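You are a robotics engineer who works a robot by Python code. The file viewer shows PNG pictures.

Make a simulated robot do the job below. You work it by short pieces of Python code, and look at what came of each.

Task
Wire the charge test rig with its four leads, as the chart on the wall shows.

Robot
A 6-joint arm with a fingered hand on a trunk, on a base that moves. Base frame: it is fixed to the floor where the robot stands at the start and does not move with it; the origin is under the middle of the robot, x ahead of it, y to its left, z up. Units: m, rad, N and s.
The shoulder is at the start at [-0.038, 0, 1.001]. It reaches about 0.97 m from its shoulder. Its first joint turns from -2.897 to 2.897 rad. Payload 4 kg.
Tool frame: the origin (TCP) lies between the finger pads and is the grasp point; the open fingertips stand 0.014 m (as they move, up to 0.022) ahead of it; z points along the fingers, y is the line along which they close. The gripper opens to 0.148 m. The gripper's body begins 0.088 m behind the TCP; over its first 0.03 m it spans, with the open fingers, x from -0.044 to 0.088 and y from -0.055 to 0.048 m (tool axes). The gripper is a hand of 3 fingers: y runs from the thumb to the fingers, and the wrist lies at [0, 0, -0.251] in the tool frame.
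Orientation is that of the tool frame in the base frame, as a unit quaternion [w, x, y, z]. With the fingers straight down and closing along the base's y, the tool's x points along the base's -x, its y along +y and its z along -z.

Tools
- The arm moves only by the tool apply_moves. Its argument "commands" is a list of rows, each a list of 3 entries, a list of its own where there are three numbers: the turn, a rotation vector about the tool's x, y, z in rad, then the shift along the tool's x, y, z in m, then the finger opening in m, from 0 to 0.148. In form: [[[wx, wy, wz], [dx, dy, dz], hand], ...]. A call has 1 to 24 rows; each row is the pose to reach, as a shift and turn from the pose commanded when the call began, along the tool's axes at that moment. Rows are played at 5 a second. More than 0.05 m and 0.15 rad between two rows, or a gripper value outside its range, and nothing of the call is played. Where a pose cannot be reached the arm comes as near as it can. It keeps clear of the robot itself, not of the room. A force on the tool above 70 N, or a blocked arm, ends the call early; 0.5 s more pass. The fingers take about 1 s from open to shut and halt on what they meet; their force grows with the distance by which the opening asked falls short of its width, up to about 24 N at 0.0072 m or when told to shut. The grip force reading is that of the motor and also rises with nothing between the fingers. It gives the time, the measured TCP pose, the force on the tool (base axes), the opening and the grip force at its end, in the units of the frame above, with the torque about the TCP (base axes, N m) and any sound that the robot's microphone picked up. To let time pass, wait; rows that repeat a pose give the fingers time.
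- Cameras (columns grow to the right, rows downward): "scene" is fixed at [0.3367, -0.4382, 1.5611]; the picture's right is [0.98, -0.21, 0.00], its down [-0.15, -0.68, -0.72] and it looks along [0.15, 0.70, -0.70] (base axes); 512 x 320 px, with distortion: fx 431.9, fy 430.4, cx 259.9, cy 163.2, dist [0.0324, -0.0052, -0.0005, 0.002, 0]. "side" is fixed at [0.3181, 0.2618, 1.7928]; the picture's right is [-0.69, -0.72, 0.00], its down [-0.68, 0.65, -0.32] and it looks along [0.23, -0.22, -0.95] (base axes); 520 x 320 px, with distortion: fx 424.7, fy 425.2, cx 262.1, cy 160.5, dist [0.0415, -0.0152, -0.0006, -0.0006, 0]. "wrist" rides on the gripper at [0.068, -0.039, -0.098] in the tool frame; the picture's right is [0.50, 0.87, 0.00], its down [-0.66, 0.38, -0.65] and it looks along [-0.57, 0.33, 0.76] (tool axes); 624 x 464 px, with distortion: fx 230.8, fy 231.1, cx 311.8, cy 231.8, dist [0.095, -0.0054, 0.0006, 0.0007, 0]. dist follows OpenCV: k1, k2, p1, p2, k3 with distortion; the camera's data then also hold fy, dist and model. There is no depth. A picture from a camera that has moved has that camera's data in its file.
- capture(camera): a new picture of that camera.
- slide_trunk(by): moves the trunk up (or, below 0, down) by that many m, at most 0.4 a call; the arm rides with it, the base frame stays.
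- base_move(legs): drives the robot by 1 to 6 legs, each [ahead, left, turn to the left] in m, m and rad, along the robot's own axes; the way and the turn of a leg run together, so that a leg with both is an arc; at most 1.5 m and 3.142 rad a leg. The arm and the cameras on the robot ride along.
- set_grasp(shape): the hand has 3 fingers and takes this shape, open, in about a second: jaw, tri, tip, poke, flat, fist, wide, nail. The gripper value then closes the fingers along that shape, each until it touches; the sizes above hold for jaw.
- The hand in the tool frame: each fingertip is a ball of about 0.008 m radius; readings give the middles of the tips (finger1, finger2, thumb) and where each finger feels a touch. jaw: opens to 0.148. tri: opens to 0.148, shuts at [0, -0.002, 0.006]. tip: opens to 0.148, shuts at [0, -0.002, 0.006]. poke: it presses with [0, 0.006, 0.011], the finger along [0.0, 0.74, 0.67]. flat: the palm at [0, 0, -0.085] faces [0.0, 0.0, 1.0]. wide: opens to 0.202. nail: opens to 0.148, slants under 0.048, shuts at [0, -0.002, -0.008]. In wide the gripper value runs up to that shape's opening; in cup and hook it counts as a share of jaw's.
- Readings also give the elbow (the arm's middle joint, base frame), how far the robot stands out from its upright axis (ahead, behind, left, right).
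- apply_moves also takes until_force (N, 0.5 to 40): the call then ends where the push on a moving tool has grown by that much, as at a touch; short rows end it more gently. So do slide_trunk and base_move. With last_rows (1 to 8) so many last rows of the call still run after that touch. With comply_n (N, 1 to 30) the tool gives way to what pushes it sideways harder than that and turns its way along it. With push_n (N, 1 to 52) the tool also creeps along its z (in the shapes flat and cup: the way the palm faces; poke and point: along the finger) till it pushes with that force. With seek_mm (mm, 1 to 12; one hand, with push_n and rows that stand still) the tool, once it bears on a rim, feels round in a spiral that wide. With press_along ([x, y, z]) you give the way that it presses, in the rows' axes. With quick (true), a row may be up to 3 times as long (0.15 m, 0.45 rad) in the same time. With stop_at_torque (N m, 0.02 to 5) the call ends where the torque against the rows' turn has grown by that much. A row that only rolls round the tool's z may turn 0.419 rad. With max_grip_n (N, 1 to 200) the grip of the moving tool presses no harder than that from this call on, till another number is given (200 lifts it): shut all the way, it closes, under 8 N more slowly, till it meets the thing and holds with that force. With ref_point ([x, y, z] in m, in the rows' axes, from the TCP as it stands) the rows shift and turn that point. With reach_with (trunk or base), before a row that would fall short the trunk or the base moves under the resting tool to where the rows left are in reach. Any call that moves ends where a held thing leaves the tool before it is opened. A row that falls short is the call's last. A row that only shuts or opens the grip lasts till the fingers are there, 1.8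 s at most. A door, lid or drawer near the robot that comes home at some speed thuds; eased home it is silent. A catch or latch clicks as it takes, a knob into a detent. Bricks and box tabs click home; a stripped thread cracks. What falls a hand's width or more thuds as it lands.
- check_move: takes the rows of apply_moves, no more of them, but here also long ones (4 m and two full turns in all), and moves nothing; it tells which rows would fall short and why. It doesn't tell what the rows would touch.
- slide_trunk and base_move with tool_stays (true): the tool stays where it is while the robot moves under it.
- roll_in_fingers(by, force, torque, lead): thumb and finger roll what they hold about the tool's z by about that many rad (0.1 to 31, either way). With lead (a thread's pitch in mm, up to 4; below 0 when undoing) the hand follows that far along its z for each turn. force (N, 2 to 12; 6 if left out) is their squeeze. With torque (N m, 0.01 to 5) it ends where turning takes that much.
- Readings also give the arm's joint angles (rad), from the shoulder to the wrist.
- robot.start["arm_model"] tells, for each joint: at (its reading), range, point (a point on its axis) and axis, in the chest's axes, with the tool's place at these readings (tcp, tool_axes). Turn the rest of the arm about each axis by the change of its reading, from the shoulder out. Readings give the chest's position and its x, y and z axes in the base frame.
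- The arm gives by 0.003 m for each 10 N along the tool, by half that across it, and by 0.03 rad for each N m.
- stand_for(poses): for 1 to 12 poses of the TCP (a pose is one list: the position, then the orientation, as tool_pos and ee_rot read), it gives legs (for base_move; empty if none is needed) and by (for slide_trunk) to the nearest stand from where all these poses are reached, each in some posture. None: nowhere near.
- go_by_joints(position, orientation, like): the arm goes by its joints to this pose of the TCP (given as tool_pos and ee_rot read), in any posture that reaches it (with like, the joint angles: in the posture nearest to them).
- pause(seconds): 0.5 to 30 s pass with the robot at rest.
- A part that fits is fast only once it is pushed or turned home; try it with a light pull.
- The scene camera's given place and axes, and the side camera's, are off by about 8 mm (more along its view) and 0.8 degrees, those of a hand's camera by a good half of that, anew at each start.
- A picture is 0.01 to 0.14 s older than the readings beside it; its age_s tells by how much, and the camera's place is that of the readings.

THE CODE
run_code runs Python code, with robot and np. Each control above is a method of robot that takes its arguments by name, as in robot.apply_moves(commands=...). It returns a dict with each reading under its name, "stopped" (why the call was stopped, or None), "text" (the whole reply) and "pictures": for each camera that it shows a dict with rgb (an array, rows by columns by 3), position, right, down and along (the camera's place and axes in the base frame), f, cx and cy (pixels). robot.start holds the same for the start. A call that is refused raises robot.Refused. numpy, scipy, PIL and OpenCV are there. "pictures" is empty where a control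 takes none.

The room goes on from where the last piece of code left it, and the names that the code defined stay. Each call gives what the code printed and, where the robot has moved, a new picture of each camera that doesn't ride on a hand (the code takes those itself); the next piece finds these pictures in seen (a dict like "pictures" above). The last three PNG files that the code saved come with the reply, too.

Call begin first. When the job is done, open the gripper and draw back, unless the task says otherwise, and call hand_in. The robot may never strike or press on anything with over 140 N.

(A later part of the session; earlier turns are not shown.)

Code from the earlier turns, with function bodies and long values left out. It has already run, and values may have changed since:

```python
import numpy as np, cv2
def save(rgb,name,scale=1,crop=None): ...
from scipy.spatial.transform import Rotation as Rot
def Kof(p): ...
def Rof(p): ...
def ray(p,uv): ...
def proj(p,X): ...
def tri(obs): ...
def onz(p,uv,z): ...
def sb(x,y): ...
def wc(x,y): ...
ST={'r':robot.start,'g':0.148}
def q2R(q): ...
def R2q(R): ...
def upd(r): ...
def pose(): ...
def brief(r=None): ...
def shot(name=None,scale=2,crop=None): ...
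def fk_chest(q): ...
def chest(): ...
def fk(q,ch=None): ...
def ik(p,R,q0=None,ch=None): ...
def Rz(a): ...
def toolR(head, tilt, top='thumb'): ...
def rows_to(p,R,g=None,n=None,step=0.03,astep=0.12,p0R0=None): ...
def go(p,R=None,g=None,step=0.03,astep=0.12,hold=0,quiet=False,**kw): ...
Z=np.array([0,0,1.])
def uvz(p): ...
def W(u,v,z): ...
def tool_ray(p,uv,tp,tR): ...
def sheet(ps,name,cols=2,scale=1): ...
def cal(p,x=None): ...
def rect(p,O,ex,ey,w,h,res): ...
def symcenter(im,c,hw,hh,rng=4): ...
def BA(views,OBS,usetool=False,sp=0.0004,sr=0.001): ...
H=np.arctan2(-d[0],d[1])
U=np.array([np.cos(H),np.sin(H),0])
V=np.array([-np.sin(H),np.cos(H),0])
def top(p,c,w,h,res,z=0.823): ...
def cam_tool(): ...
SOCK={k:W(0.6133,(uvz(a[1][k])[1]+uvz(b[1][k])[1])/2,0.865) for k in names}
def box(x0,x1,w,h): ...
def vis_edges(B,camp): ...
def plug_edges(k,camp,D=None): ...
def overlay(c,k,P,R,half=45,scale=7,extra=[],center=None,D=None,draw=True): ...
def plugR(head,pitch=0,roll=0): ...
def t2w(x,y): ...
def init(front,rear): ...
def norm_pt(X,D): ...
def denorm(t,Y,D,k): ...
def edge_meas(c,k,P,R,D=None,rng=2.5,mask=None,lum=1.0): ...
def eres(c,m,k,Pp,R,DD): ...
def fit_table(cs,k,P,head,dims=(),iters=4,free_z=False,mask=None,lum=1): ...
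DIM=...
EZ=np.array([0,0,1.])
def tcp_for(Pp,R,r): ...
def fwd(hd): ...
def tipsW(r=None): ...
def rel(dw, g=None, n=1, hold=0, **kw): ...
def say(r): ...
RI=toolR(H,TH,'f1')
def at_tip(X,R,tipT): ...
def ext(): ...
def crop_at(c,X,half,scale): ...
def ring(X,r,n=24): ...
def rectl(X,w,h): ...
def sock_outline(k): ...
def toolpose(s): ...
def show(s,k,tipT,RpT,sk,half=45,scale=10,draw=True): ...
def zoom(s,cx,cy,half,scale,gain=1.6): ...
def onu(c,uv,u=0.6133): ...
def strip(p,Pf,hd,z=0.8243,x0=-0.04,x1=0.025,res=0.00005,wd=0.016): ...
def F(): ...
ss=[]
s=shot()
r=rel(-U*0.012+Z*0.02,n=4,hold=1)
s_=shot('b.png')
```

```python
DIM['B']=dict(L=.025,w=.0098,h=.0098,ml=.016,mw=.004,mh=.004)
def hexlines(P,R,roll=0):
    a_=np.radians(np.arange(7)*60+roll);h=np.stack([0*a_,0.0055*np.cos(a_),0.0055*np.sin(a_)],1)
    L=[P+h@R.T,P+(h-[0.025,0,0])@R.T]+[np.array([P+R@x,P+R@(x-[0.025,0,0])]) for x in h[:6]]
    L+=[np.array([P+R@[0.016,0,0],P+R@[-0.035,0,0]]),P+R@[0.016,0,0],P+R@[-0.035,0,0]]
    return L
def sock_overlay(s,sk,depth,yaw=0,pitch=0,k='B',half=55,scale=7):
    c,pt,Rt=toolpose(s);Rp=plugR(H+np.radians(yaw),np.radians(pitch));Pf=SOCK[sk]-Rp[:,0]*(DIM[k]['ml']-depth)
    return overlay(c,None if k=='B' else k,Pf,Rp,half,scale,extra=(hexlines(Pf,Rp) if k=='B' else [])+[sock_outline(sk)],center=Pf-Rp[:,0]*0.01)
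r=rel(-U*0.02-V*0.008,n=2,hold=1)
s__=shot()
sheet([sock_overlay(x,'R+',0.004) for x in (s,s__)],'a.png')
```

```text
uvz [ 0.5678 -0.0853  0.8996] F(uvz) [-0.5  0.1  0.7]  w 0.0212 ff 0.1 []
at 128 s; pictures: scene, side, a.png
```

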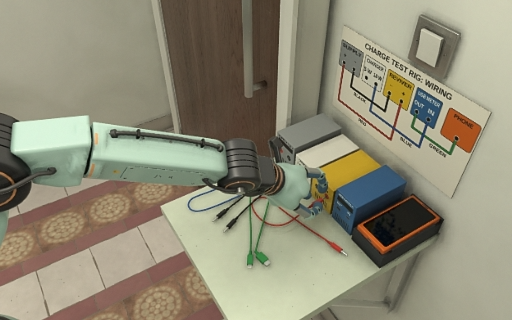

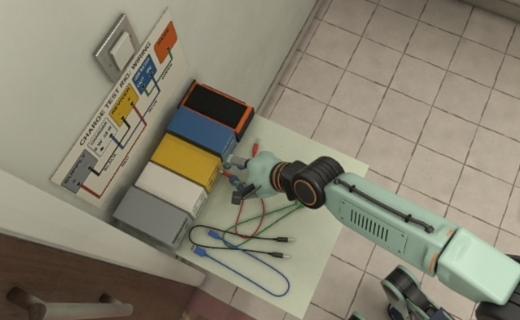

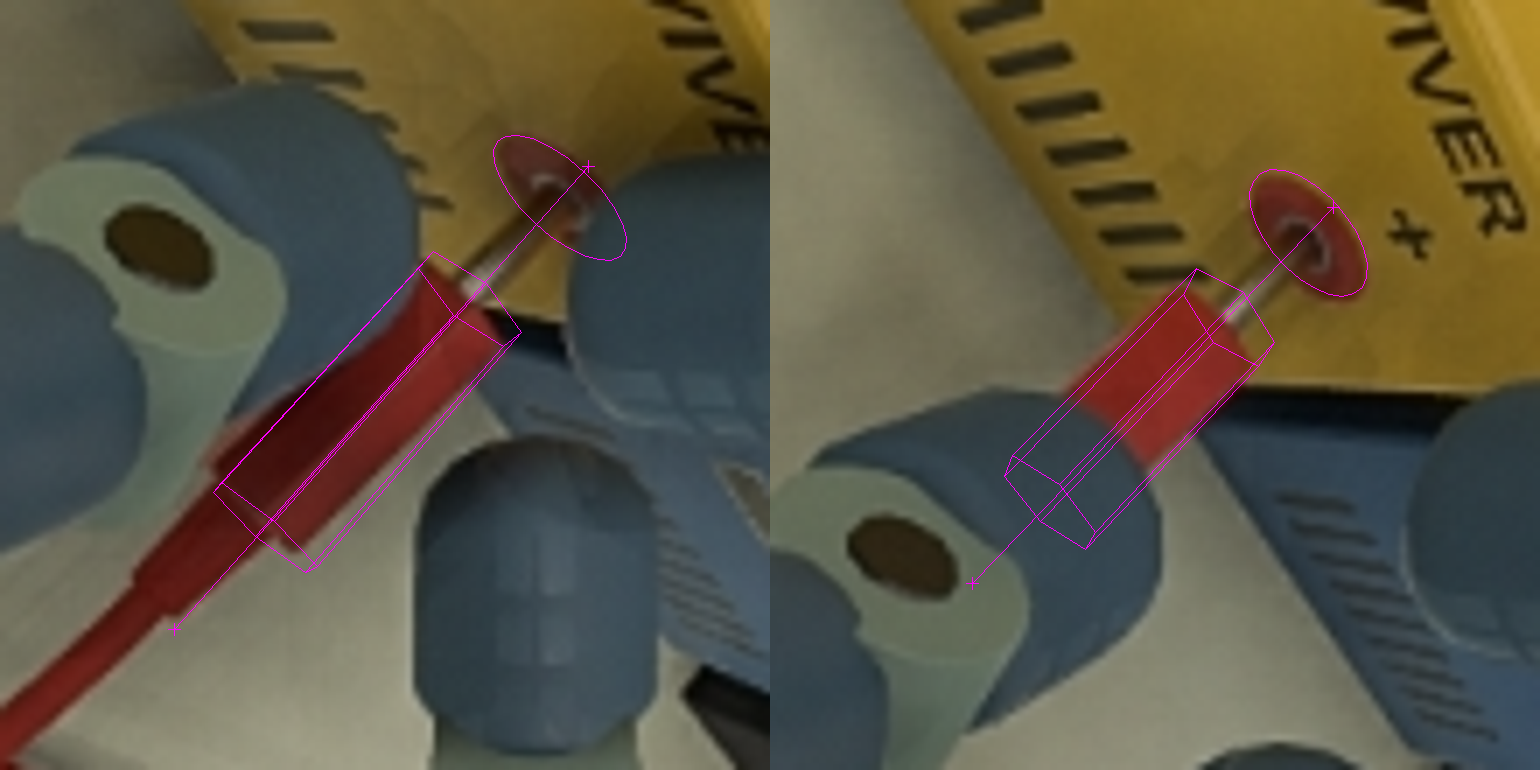

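```python
def fine(p,R=None,g=None,**kw):
    go(p,R,g=g,step=0.008,quiet=True,**kw);say(ST['r'])
pin=SOCK['R+']-U*(0.012+0.021)+V*0.0005+Z*(-0.0015+0.001)
T=tcp_for(pin,RI,0.011)
fine(T+Z*0.015,RI,g=0.022);fine(T,RI)
ss=[shot()]
for g in [0.014,0.009,0.005]:
    r=rel([0,0,0],g=g,hold=3);print(r['fingertips'],(uvz(tipsW())-uvz(SOCK['R+']))*1000);ss.append(shot())
sheet([sock_overlay(x,'R+',0.004,half=50) for x in ss],'a.png')
```

```text
uvz [ 0.5807 -0.0763  0.8864] F(uvz) [-0.3 -0.6  0.1]  w 0.0212 ff 0.0 []
  uvz [ 0.5798 -0.0771  0.8713] F(uvz) [-1.1  0.9  0.4]  w 0.0212 ff 0.1 []
  uvz [ 0.5794 -0.0772  0.8717] F(uvz) [-0.4 -0.3  0.3] mean w 0.0137 ff 5.8 ['touch: [-, [-0.0038, 0.0003, 0.0067], [-0.0032, -0.0079, 0.0074]]']
[[0.0065, 0.003, 0.0017], [-0.0065, 0.0047, 0.0032], [-0.0002, -0.011, 0.0037]] [[-27.6333   0.7448  10.5093]
 [-33.9749  -7.2538   2.1459]
 [-35.3109   9.4862   0.0435]]
  uvz [ 0.5793 -0.0774  0.8717] F(uvz) [-0.4 -0.3  0.2] mean w 0.0127 ff 11.5 ['touch: [-, -, [-0.0018, -0.0083, 0.008]]']
[[0.0048, 0.0006, 0.0017], [-0.0077, 0.0049, 0.0032], [0.0, -0.0097, 0.0047]] [[-29.5976   1.7794   8.6235]
 [-34.71    -8.2172   1.4875]
 [-34.0904   8.2706  -0.0833]]
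  uvz [ 0.5795 -0.0772  0.8716] F(uvz) [-0.4 -0.9  0.2] mean w 0.0081 ff 23.2 ['stopped in row 4: the held thing left the tool; the commanded pose is now the measured one']
[[0.0048, 0.0006, 0.0017], [-0.0057, 0.0016, 0.0039], [-0.0002, -0.0086, 0.0032]] [[-29.436    1.934    8.5235]
 [-33.9945  -4.2068   0.9339]
 [-34.718    7.3781   1.1511]]
at 135 s; pictures: scene, side, a.png
```

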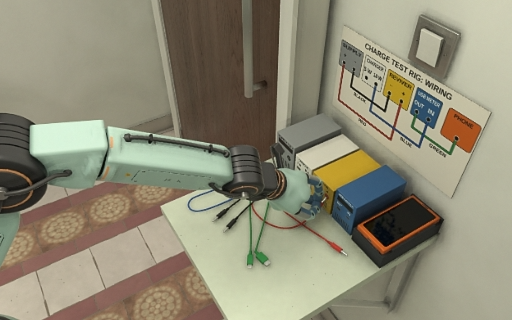

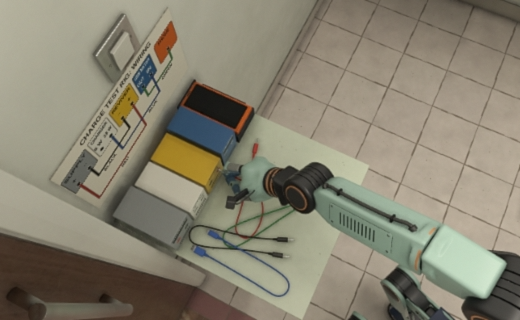

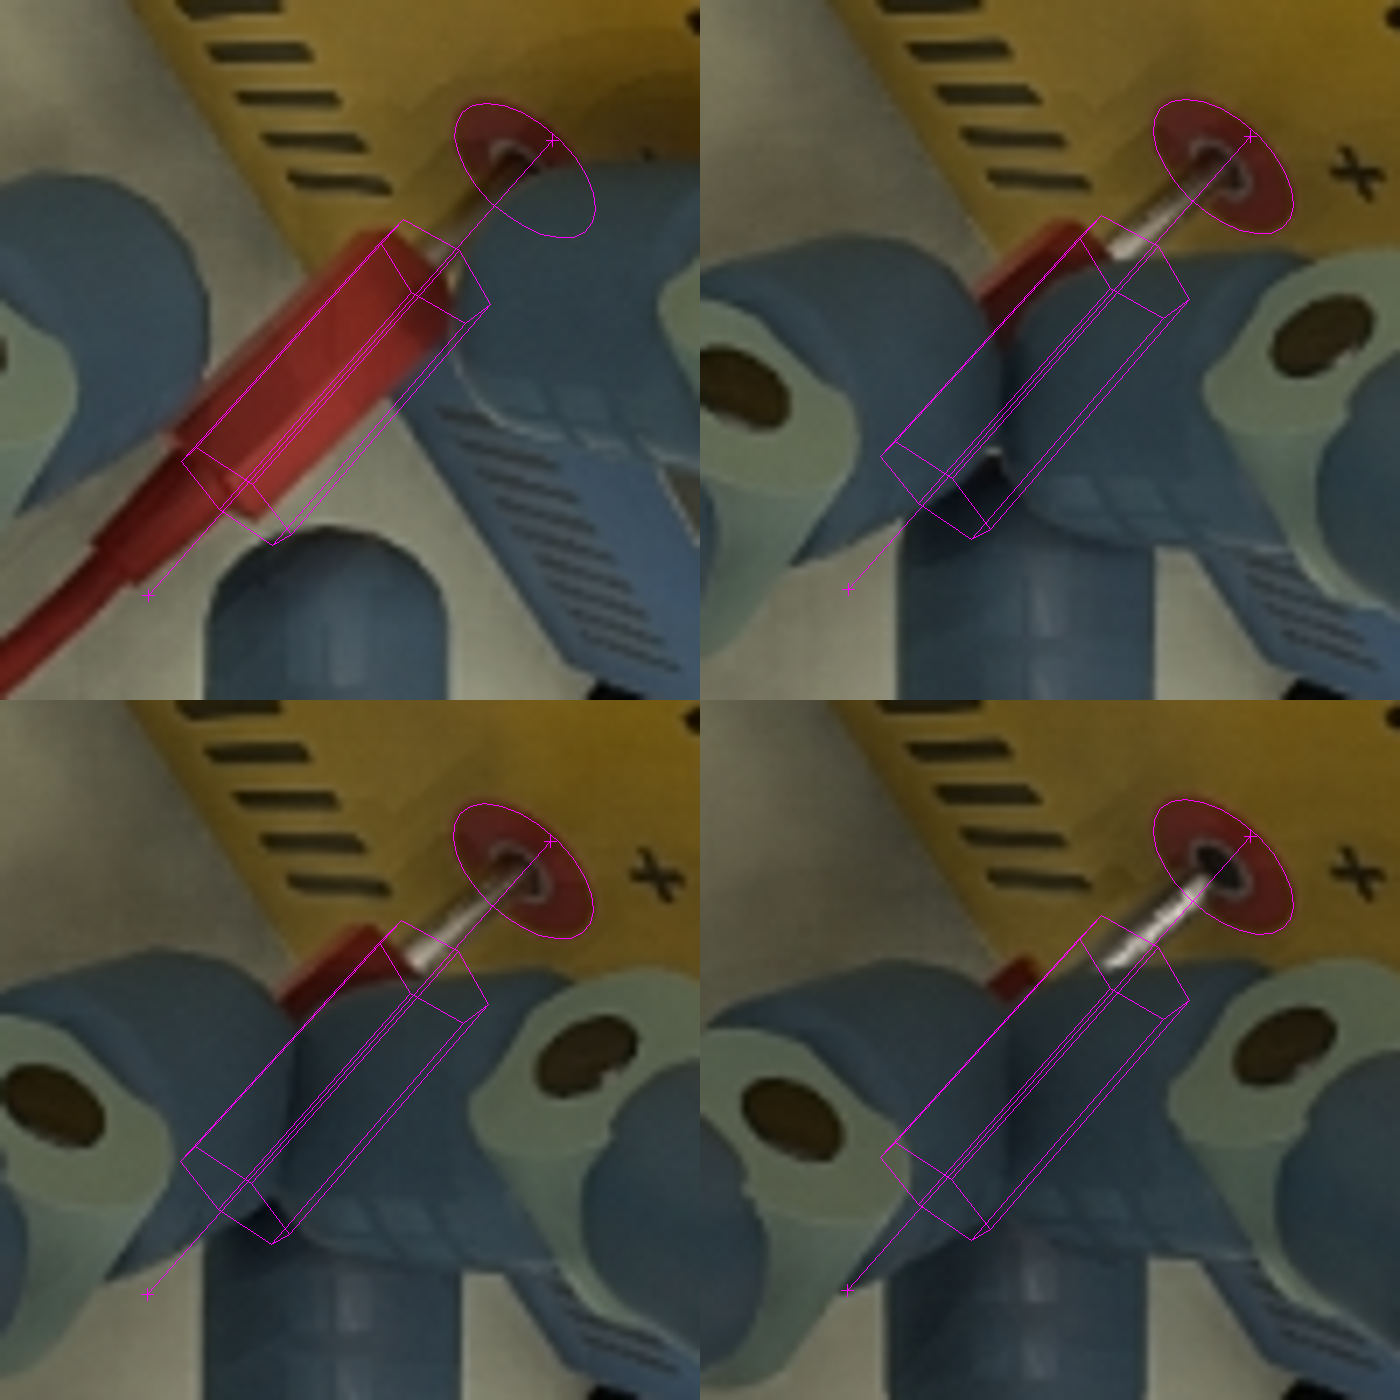

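```python
r=upd(robot.pause(seconds=0.5));say(r);print(r['fingertips'])
s=shot('a.png');E=ext()
sheet([crop_at(E[0],SOCK['R+']-U*0.02,30,10),crop_at(E[1],SOCK['R+']-U*0.02,30,10)],'b.png')
```

```text
uvz [ 0.5795 -0.0772  0.8717] F(uvz) [-0.1 -0.  -0.2] mean w 0.0071 ff 0.5 []
[[0.0051, 0.0022, 0.0034], [-0.0065, 0.0031, 0.0037], [0.0001, -0.008, 0.004]]
crop origin 288 170 scale 10
crop origin 193 143 scale 10
at 135 s; pictures: scene, side, a.png, b.png
```

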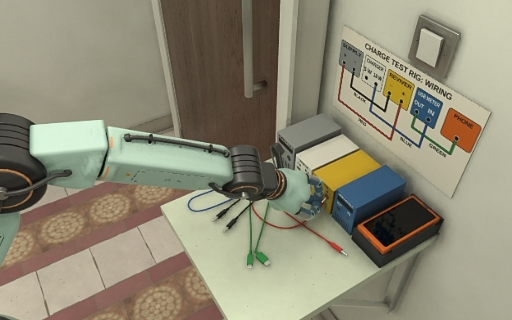

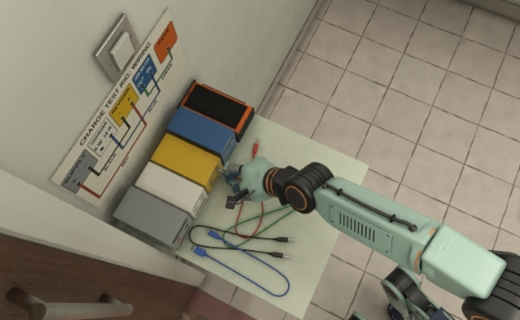

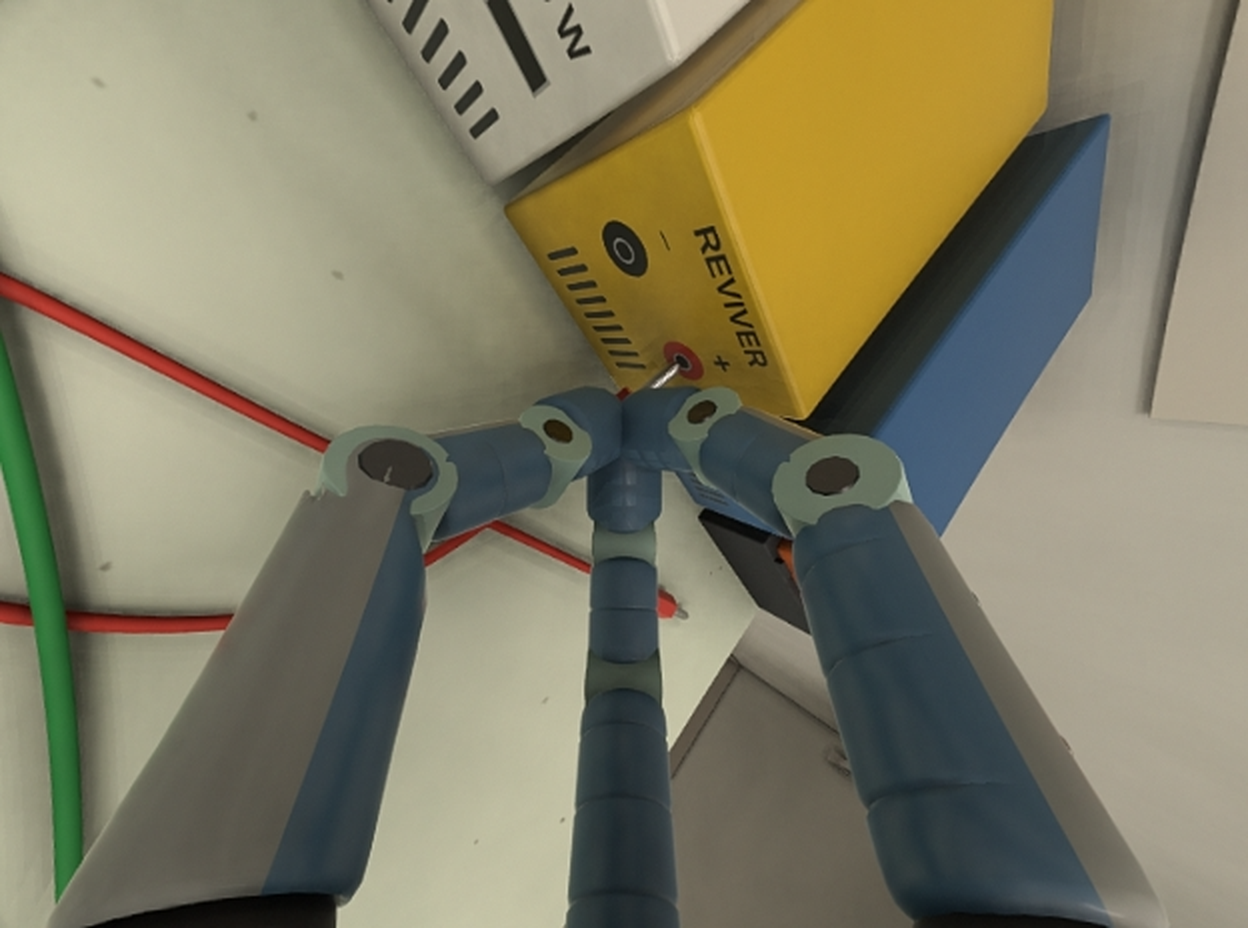

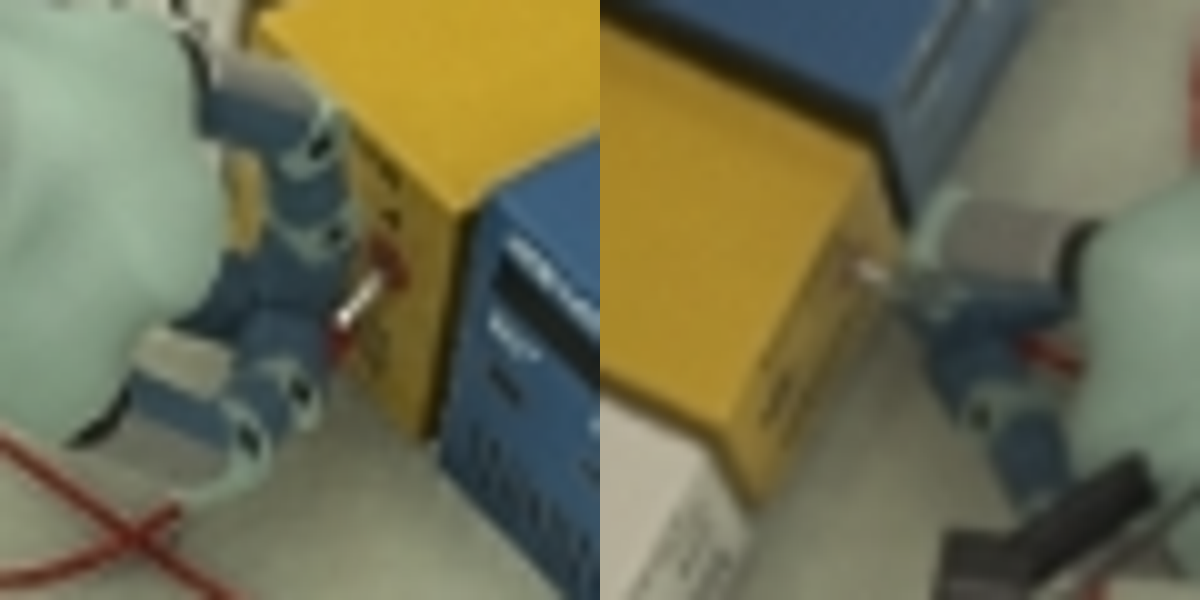

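```python
rel(-U*0.01+Z*0.02,n=4)
rel(-U*0.03+Z*0.01,n=3,g=0.03,hold=1)
s=shot('a.png');E=ext()
sheet([crop_at(E[0],SOCK['R+']-U*0.02,30,10),crop_at(E[1],SOCK['R+']-U*0.02,30,10)],'b.png')
```

```text
uvz [ 0.5686 -0.0773  0.8934] F(uvz) [-0.2 -0.   0.3]  w 0.0048 ff 0.1 []
  uvz [ 0.5384 -0.0772  0.9029] F(uvz) [-0.1  0.   0.3]  w 0.0297 ff 0.0 []
crop origin 288 170 scale 10
crop origin 193 143 scale 10
at 138 s; pictures: scene, side, a.png, b.png
```

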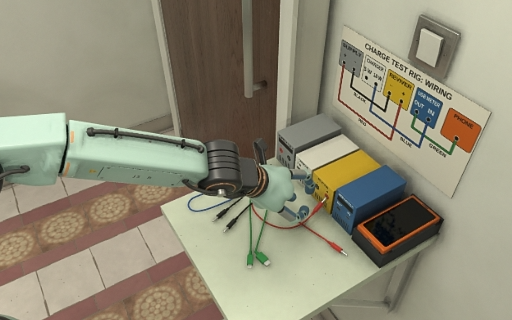

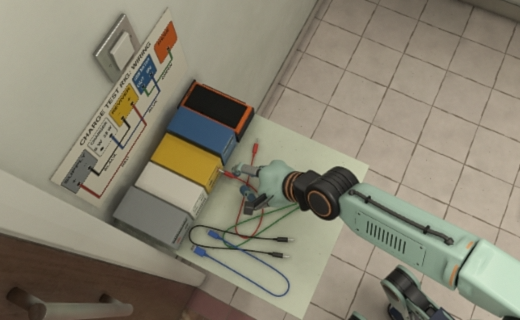

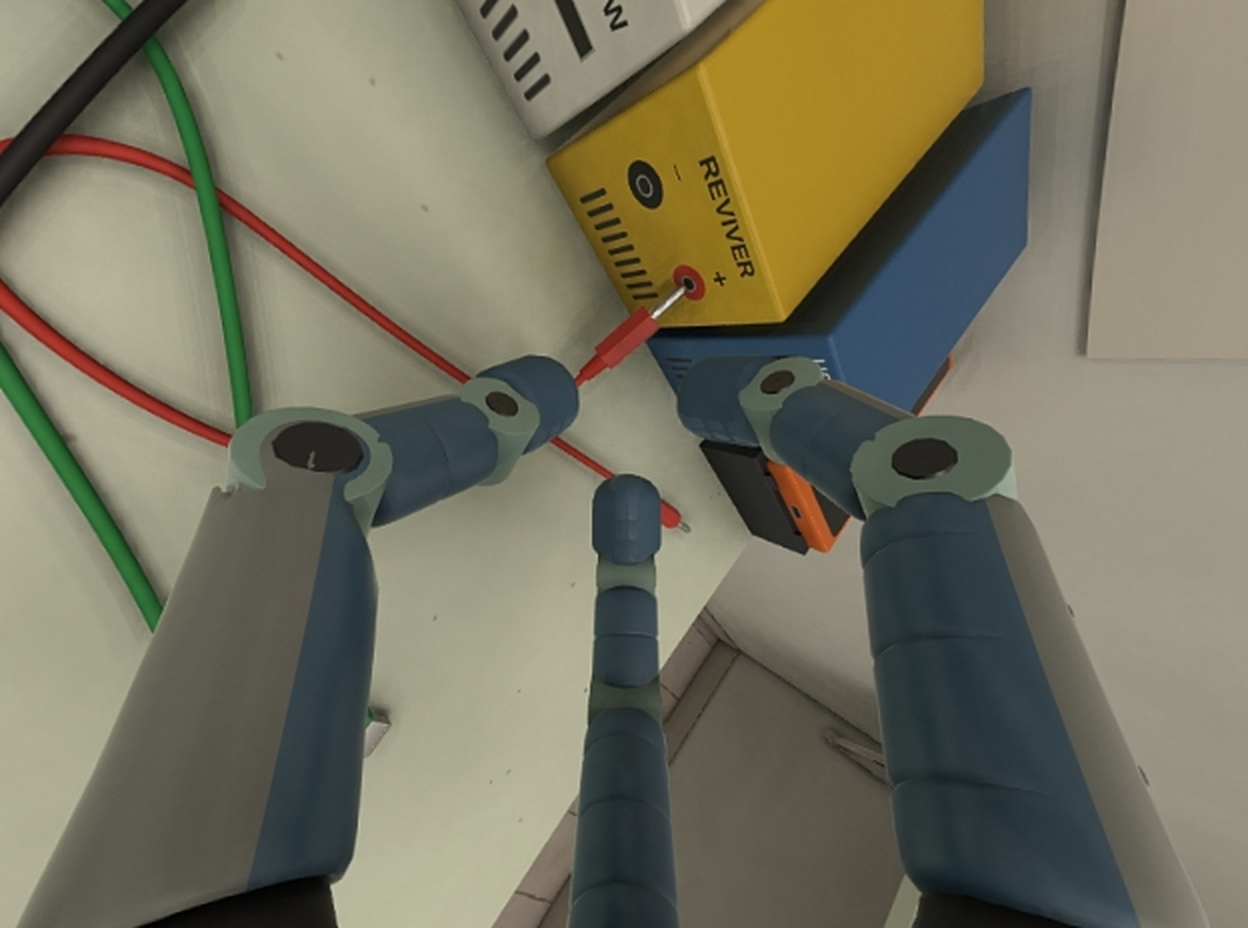

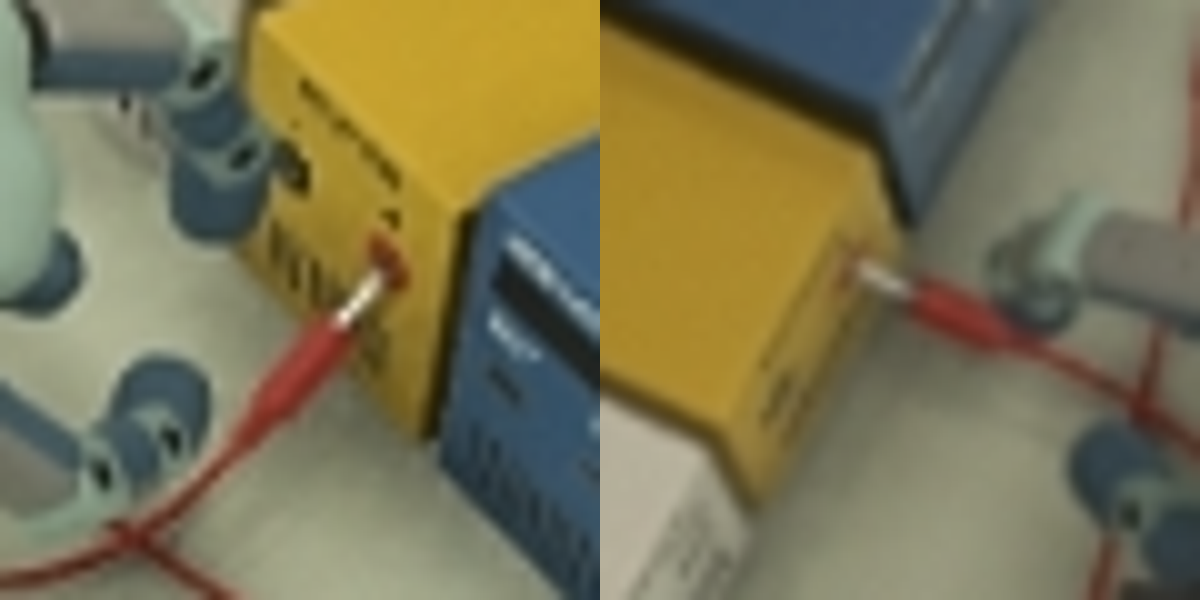

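```python
def anchored(c,X,uv):
    # turn the camera slightly so that X falls on uv
    o,d=ray(c,uv);d2=(X-o)/np.linalg.norm(X-o);w=np.cross(d,d2);R=Rot.from_rotvec(w).as_matrix()@Rof(c)
    q=dict(c);q['right'],q['down'],q['along']=R.T;return q
def cp_(x,y,x0,y0,sc=10): return (x0+(x+.5)/sc-.5,y0+(y+.5)/sc-.5)
SC=anchored(E[0],SOCK['R+'],cp_(387,262,288,170));SD=anchored(E[1],SOCK['R+'],cp_(250,265,193,143))
c=toolpose(s)[0]
X,e=tri([(c,wc(583,378)),(SC,cp_(243,440,288,170)),(SD,cp_(435,345,193,143))]);print(uvz(X)-uvz(SOCK['R+']),e)
X2,e=tri([(c,wc(648,318)),(SC,cp_(343,327,288,170)),(SD,cp_(318,293,193,143))]);print(uvz(X2)-uvz(SOCK['R+']),e)
for th in [45,55,65,75,85]:
    for sk in ['S+','18W','R+','PH']:
        R=toolR(H,np.radians(th),'f1');p=SOCK[sk]-U*0.025
        print(th,sk,[np.round(ik(p,R,q0=q0)[0][[3,4,5,6]],2) for q0 in ([0,.2,0,1.6,0,-.4,.8],[0,.2,0,1.6,2.,.4,-1])])
```

```text
[-0.0427 -0.0079 -0.0259] [0.0022, 0.0014, 0.0009]
[-0.0143 -0.0033 -0.011 ] [0.0013, 0.0015, 0.0005]
45 S+ [array([ 1.62, -0.66,  0.33,  1.71]), array([ 1.62,  2.48, -0.33, -1.43])]
45 18W [array([ 1.63, -0.04,  0.27,  1.  ]), array([ 1.65,  2.86, -0.25, -1.9 ])]
45 R+ [array([1.59, 0.4 , 0.32, 0.49]), array([1.59, 0.4 , 0.32, 0.49])]
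45 PH [array([ 1.45, -2.22, -0.5 ,  3.  ]), array([1.38, 0.73, 0.53, 0.07])]
55 S+ [array([ 1.77,  1.38, -0.21, -0.33]), array([ 1.77,  1.38, -0.21, -0.33])]
55 18W [array([ 1.78, -0.4 , -0.03,  1.36]), array([ 1.78,  2.74,  0.03, -1.78])]
55 R+ [array([ 1.74, -1.56, -0.17,  2.45]), array([ 1.74,  1.58,  0.17, -0.69])]
55 PH [array([ 1.54, -1.82, -0.43,  2.62]), array([ 1.54,  1.33,  0.43, -0.52])]
65 S+ [array([ 1.89,  0.53, -0.4 ,  0.51]), array([ 1.89,  0.53, -0.4 ,  0.51])]
65 18W [array([ 1.9 , -0.12, -0.33,  1.07]), array([ 1.89,  2.86,  0.33, -1.93])]
65 R+ [array([ 1.85, -0.61, -0.36,  1.5 ]), array([ 1.85,  2.54,  0.36, -1.65])]
65 PH [array([ 1.66, -1.2 , -0.51,  2.01]), array([ 1.66,  1.94,  0.51, -1.13])]
75 S+ [array([ 1.97,  0.29, -0.67,  0.74]), array([ 1.94,  2.86,  0.57, -1.94])]
75 18W [array([ 1.98, -0.11, -0.63,  1.05]), array([ 1.96,  2.86,  0.62, -1.95])]
75 R+ [array([ 1.93, -0.4 , -0.64,  1.28]), array([ 1.93,  2.75,  0.64, -1.86])]
75 PH [array([ 1.74, -0.85, -0.7 ,  1.67]), array([ 1.74,  2.29,  0.7 , -1.47])]
85 S+ [array([ 2.01,  0.19, -0.95,  0.83]), array([ 1.99,  2.86,  0.88, -2.  ])]
85 18W [array([ 2.02, -0.11, -0.92,  1.04]), array([ 2.01,  2.86,  0.91, -1.98])]
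85 R+ [array([ 1.97, -0.32, -0.92,  1.2 ]), array([ 1.97,  2.82,  0.92, -1.94])]
85 PH [array([ 1.78, -0.67, -0.93,  1.49]), array([ 1.78,  2.47,  0.93, -1.65])]
at 138 s; pictures: none, as the robot has not moved
```

```python
dpl=(SOCK['R+']-X);dpl/=np.linalg.norm(dpl);print(uvz(dpl))
go(W(0.52,-0.01,0.93),toolR(H,np.radians(45),'f1'),g=0.03)
go(W(0.52,-0.01,0.93),toolR(H,np.radians(72),'f1'),astep=0.06)
RG=toolR(H+np.radians(8),np.radians(72),'f1')
G=SOCK['R+']-dpl*0.034;TG=G-RG@(0.006*EZ);print(uvz(G))
go(TG-U*0.03+Z*0.04,RG)
s=shot('a.png');print(ST['r']['text'])
```

```text
[0.8443 0.1558 0.5128]
  at [0.4933 0.1654 0.9298] err mm [ 0.3764 -0.5106 -0.2   ] rot err [ 0.0014 -0.0014  0.0001] F [1.0, -0.4, 0.8] w 0.0297 J [-0.281, -0.002, 0.0, 1.77, 0.002, 0.354, 0.949] stop None
  ! ["out of reach, approached as far as the arm can: row 5 (row 5: the arm can't take that pose from this posture; short by 0.0 m and 0.105 rad)"]
  at [0.4923 0.1652 0.9306] err mm [-0.6236 -0.7106  0.6   ] rot err [-0.0949  0.2663 -0.0007] F [-0.7, 0.3, 0.2] w 0.0297 J [-0.269, -0.042, 0.0, 1.936, 0.667, 0.051, 0.281] stop None
[ 0.5846 -0.0826  0.8476]
  ! ["out of reach, approached as far as the arm can: row 1 (row 1: the arm can't take that pose from this posture; short by 0.028 m and 0.105 rad)"]
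  at [0.4937 0.1665 0.929 ] err mm [-51.2033  59.884   39.5804] rot err [-0.1133  0.2593 -0.1394] F [-0.6, 0.3, 0.1] w 0.0297 J [-0.267, -0.038, 0.0, 1.932, 0.714, 0.052, 0.234] stop None
t: 140.5
tool_pos: [0.4937, 0.1665, 0.929]
ee_rot: [0.042, 0.802, 0.371, 0.466]
wrist_force: [-0.6, 0.3, 0.1]
moment: [-0.03, -0.01, 0.0]
gripper_width: 0.0297
finger_force: 0.1
shape: tip
fingertips: [[0.0204, 0.0121, 0.0059], [-0.0194, 0.011, 0.0057], [-0.0002, -0.0232, 0.0065]]
joint angles: [-0.267, -0.038, 0.0, 1.932, 0.714, 0.052, 0.234]
elbow: [-0.0001, 0.0041, 1.2215]
out of reach, approached as far as the arm can: row 1 (row 1: the arm can't take that pose from this posture; short by 0.028 m and 0.105 rad)
joints allow a turn about the tool's z of: [3.142, -3.491]
trunk travel left (down, up): [-0.017, 0.3]
robot x, y, heading: [-0.0991, 0.0017, 0.001]
stands out: [0.623, 0.309, 0.348, 0.26]
chest position: [-0.1428, 0.0004, 0.8707]
chest axes: [[0.97, 0.0, -0.2432], [0.0, 1.0, 0.0], [0.2432, 0.0, 0.97]]
at 141 s; pictures: scene, side, a.png
```

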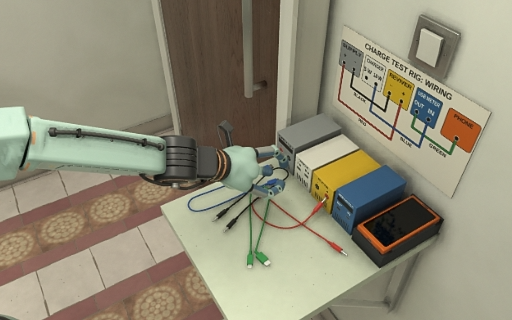

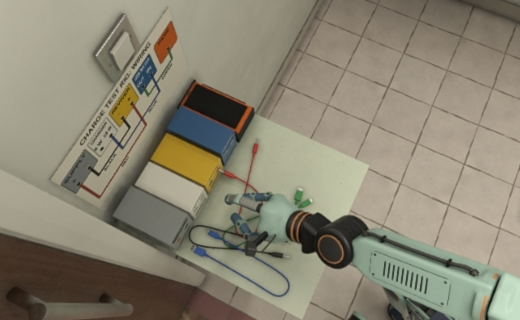

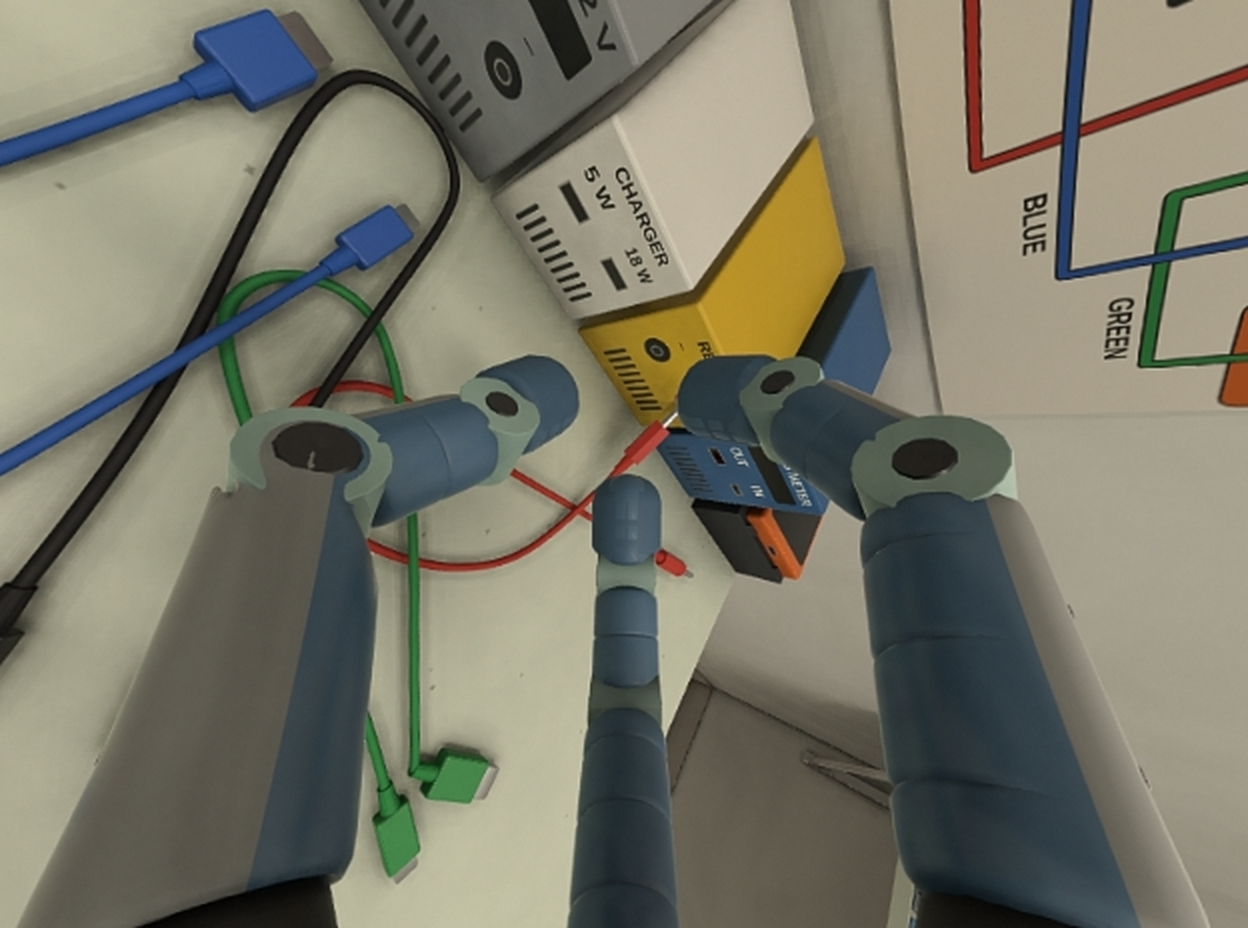

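```python
def goj(p,R,q0):
    q,e=ik(np.array(p),R,q0=q0);print('  ik',q.round(2),round(e,4))
    r=upd(robot.go_by_joints(position=list(map(float,p)),orientation=R2q(R),like=list(map(float,q))));say(r);print('  J',r['joint angles']);return r
goj(W(0.52,-0.02,0.93),toolR(H,np.radians(72),'f1'),[0,.0,0,1.9,0,-.5,1.0])
go(TG-U*0.03+Z*0.04,RG)
s=shot('a.png')
```

```text
ik [-0.22 -0.02  0.    2.12 -0.24 -0.46  1.18] 0.0
  uvz [ 0.5196 -0.0204  0.9306] F(uvz) [ 0.3 -0.3 -0.9]  w 0.0299 ff 0.1 []
  J [-0.22, -0.023, 0.0, 2.119, -0.248, -0.454, 1.182]
  at [0.5461 0.1065 0.8876] err mm [ 1.1967 -0.116  -1.8196] rot err [0.001 0.002 0.   ] F [0.0, -0.4, 0.8] w 0.0299 J [0.012, 0.164, 0.0, 1.972, -0.859, -0.644, 1.632] stop None
at 143 s; pictures: scene, side, a.png
```

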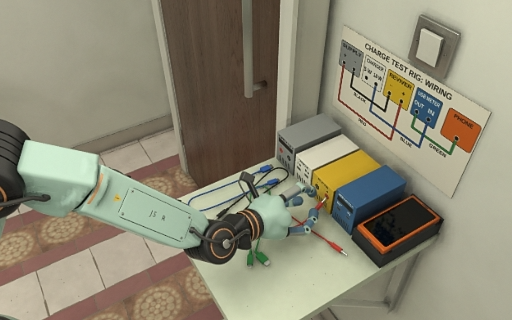

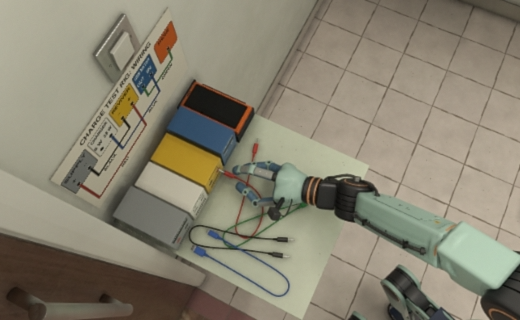

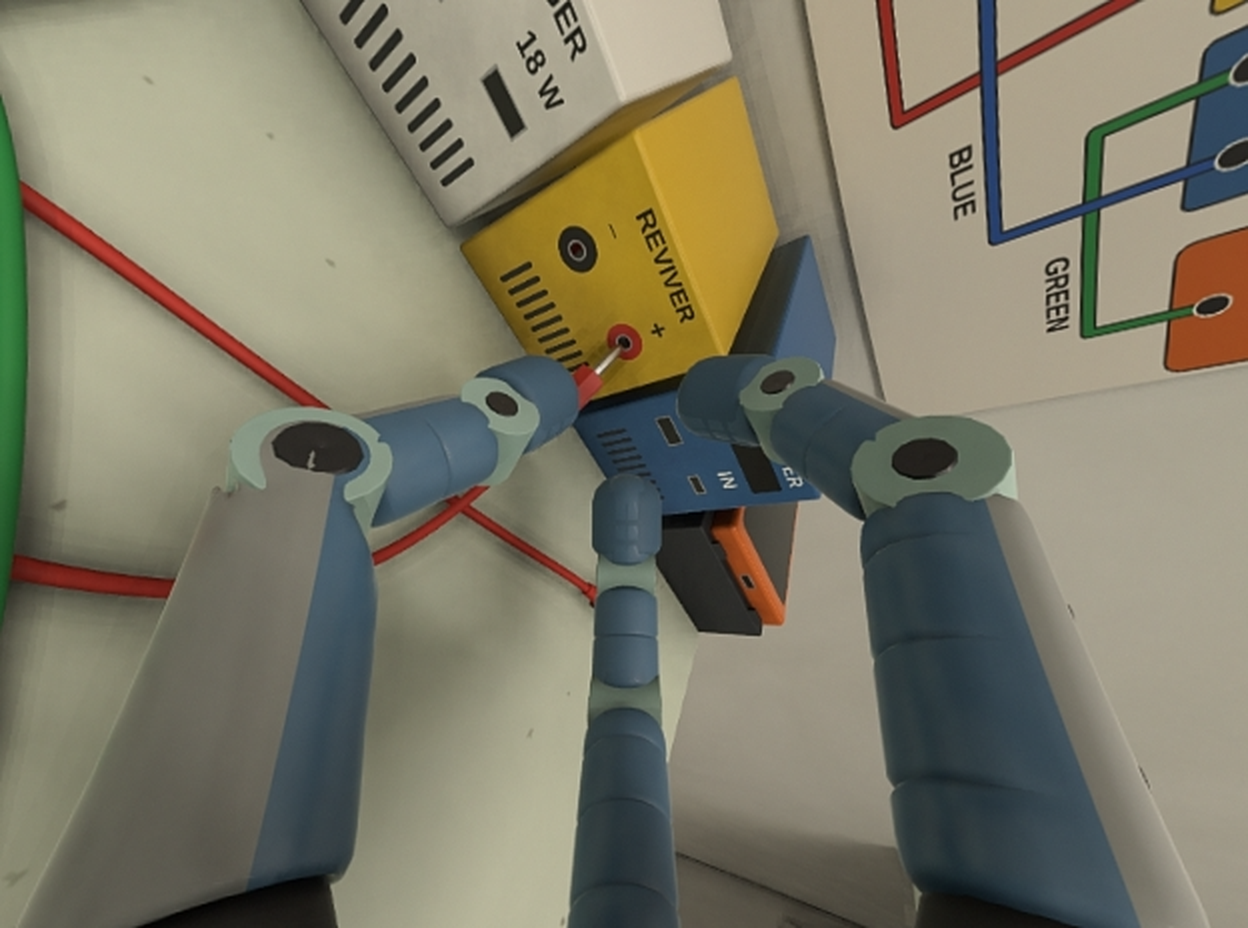

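```python
fine(TG+Z*0.02-U*0.003,RG,g=0.022)
go(TG+Z*0.001,RG,step=0.003,until_force=2.5,quiet=True);say(ST['r'])
ss=[shot()]
print((tipsW()-G)@np.stack([U,V,Z],1)*1000)
Rp=plugR(H+np.radians(10),np.radians(31));Pf=SOCK['R+']-dpl*0.015
save(overlay(toolpose(ss[0])[0],None,Pf,Rp,60,8,extra=hexlines(Pf,Rp)),'a.png')
```

```text
uvz [ 0.5752 -0.0819  0.87  ] F(uvz) [-0.8  0.7  0.2]  w 0.0222 ff 0.1 []
  uvz [ 0.5778 -0.0847  0.8502] F(uvz) [-0.1  0.7 -0.7]  w 0.0222 ff 0.0 []
[[  3.9074   0.5909  19.872 ]
 [ -2.0733 -17.4083  -8.2406]
 [ -6.7452  14.5964  -7.7842]]
at 146 s; pictures: scene, side, a.png
```

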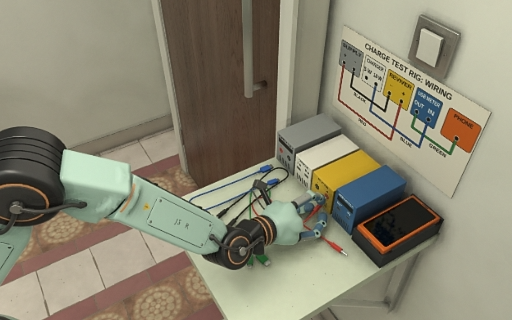

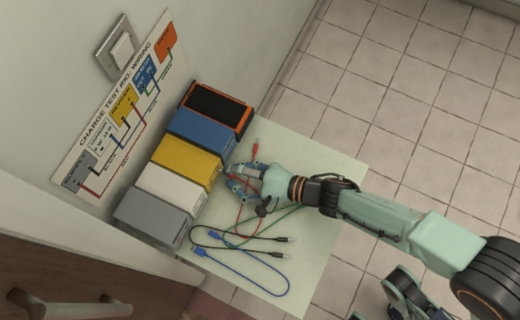

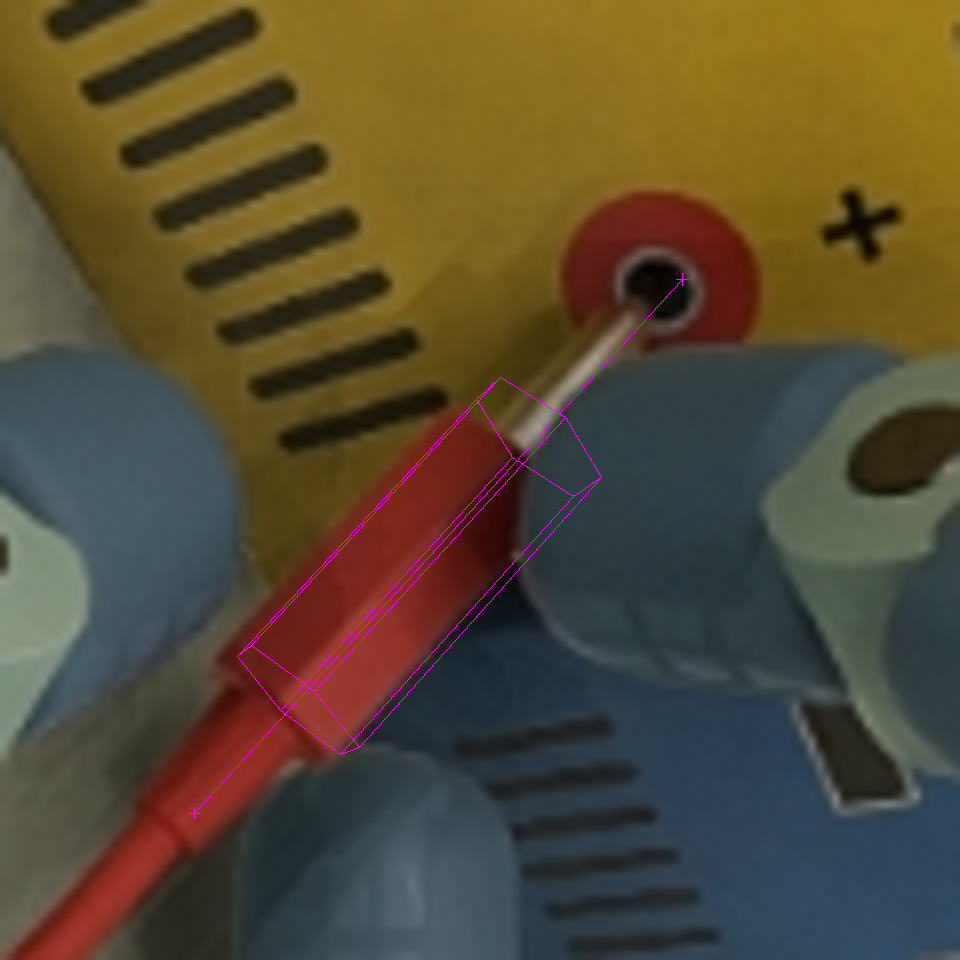

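```python
rel(U*0.003+V*0.001-Z*0.0015,n=2,until_force=2.5)
r=rel([0,0,0],g=0.0,hold=2,max_grip_n=8);print(r['fingertips'])
ss.append(shot())
r=rel(-U*0.012+Z*0.005,n=3,hold=2);print(r['fingertips'])
ss.append(shot('b.png'));E=ext()
sheet([zoom(x,315,205,55,6,1.4) for x in ss[1:]],'a.png')
sheet([crop_at(E[0],SOCK['R+']-U*0.03,30,10),crop_at(E[1],SOCK['R+']-U*0.03,30,10)],'c.png')
```

```text
uvz [ 0.5826 -0.0843  0.8497] F(uvz) [-0.4  0.4  0.4]  w 0.0222 ff 0.1 []
  uvz [ 0.5824 -0.0842  0.8496] F(uvz) [0.2 0.1 0.3] mean w 0.0001 ff 8.3 []
[[0.0066, 0.0039, 0.0058], [-0.0066, 0.0038, 0.0069], [-0.0001, -0.0058, 0.0059]]
  uvz [ 0.5694 -0.0828  0.8537] F(uvz) [ 0.2  0.  -0.2] mean w 0.0001 ff 8.1 []
[[0.0066, 0.0039, 0.0058], [-0.0066, 0.0038, 0.0069], [-0.0001, -0.0058, 0.0059]]
crop origin 284 172 scale 10
crop origin 197 145 scale 10
at 150 s; pictures: scene, side, b.png, a.png, c.png
```

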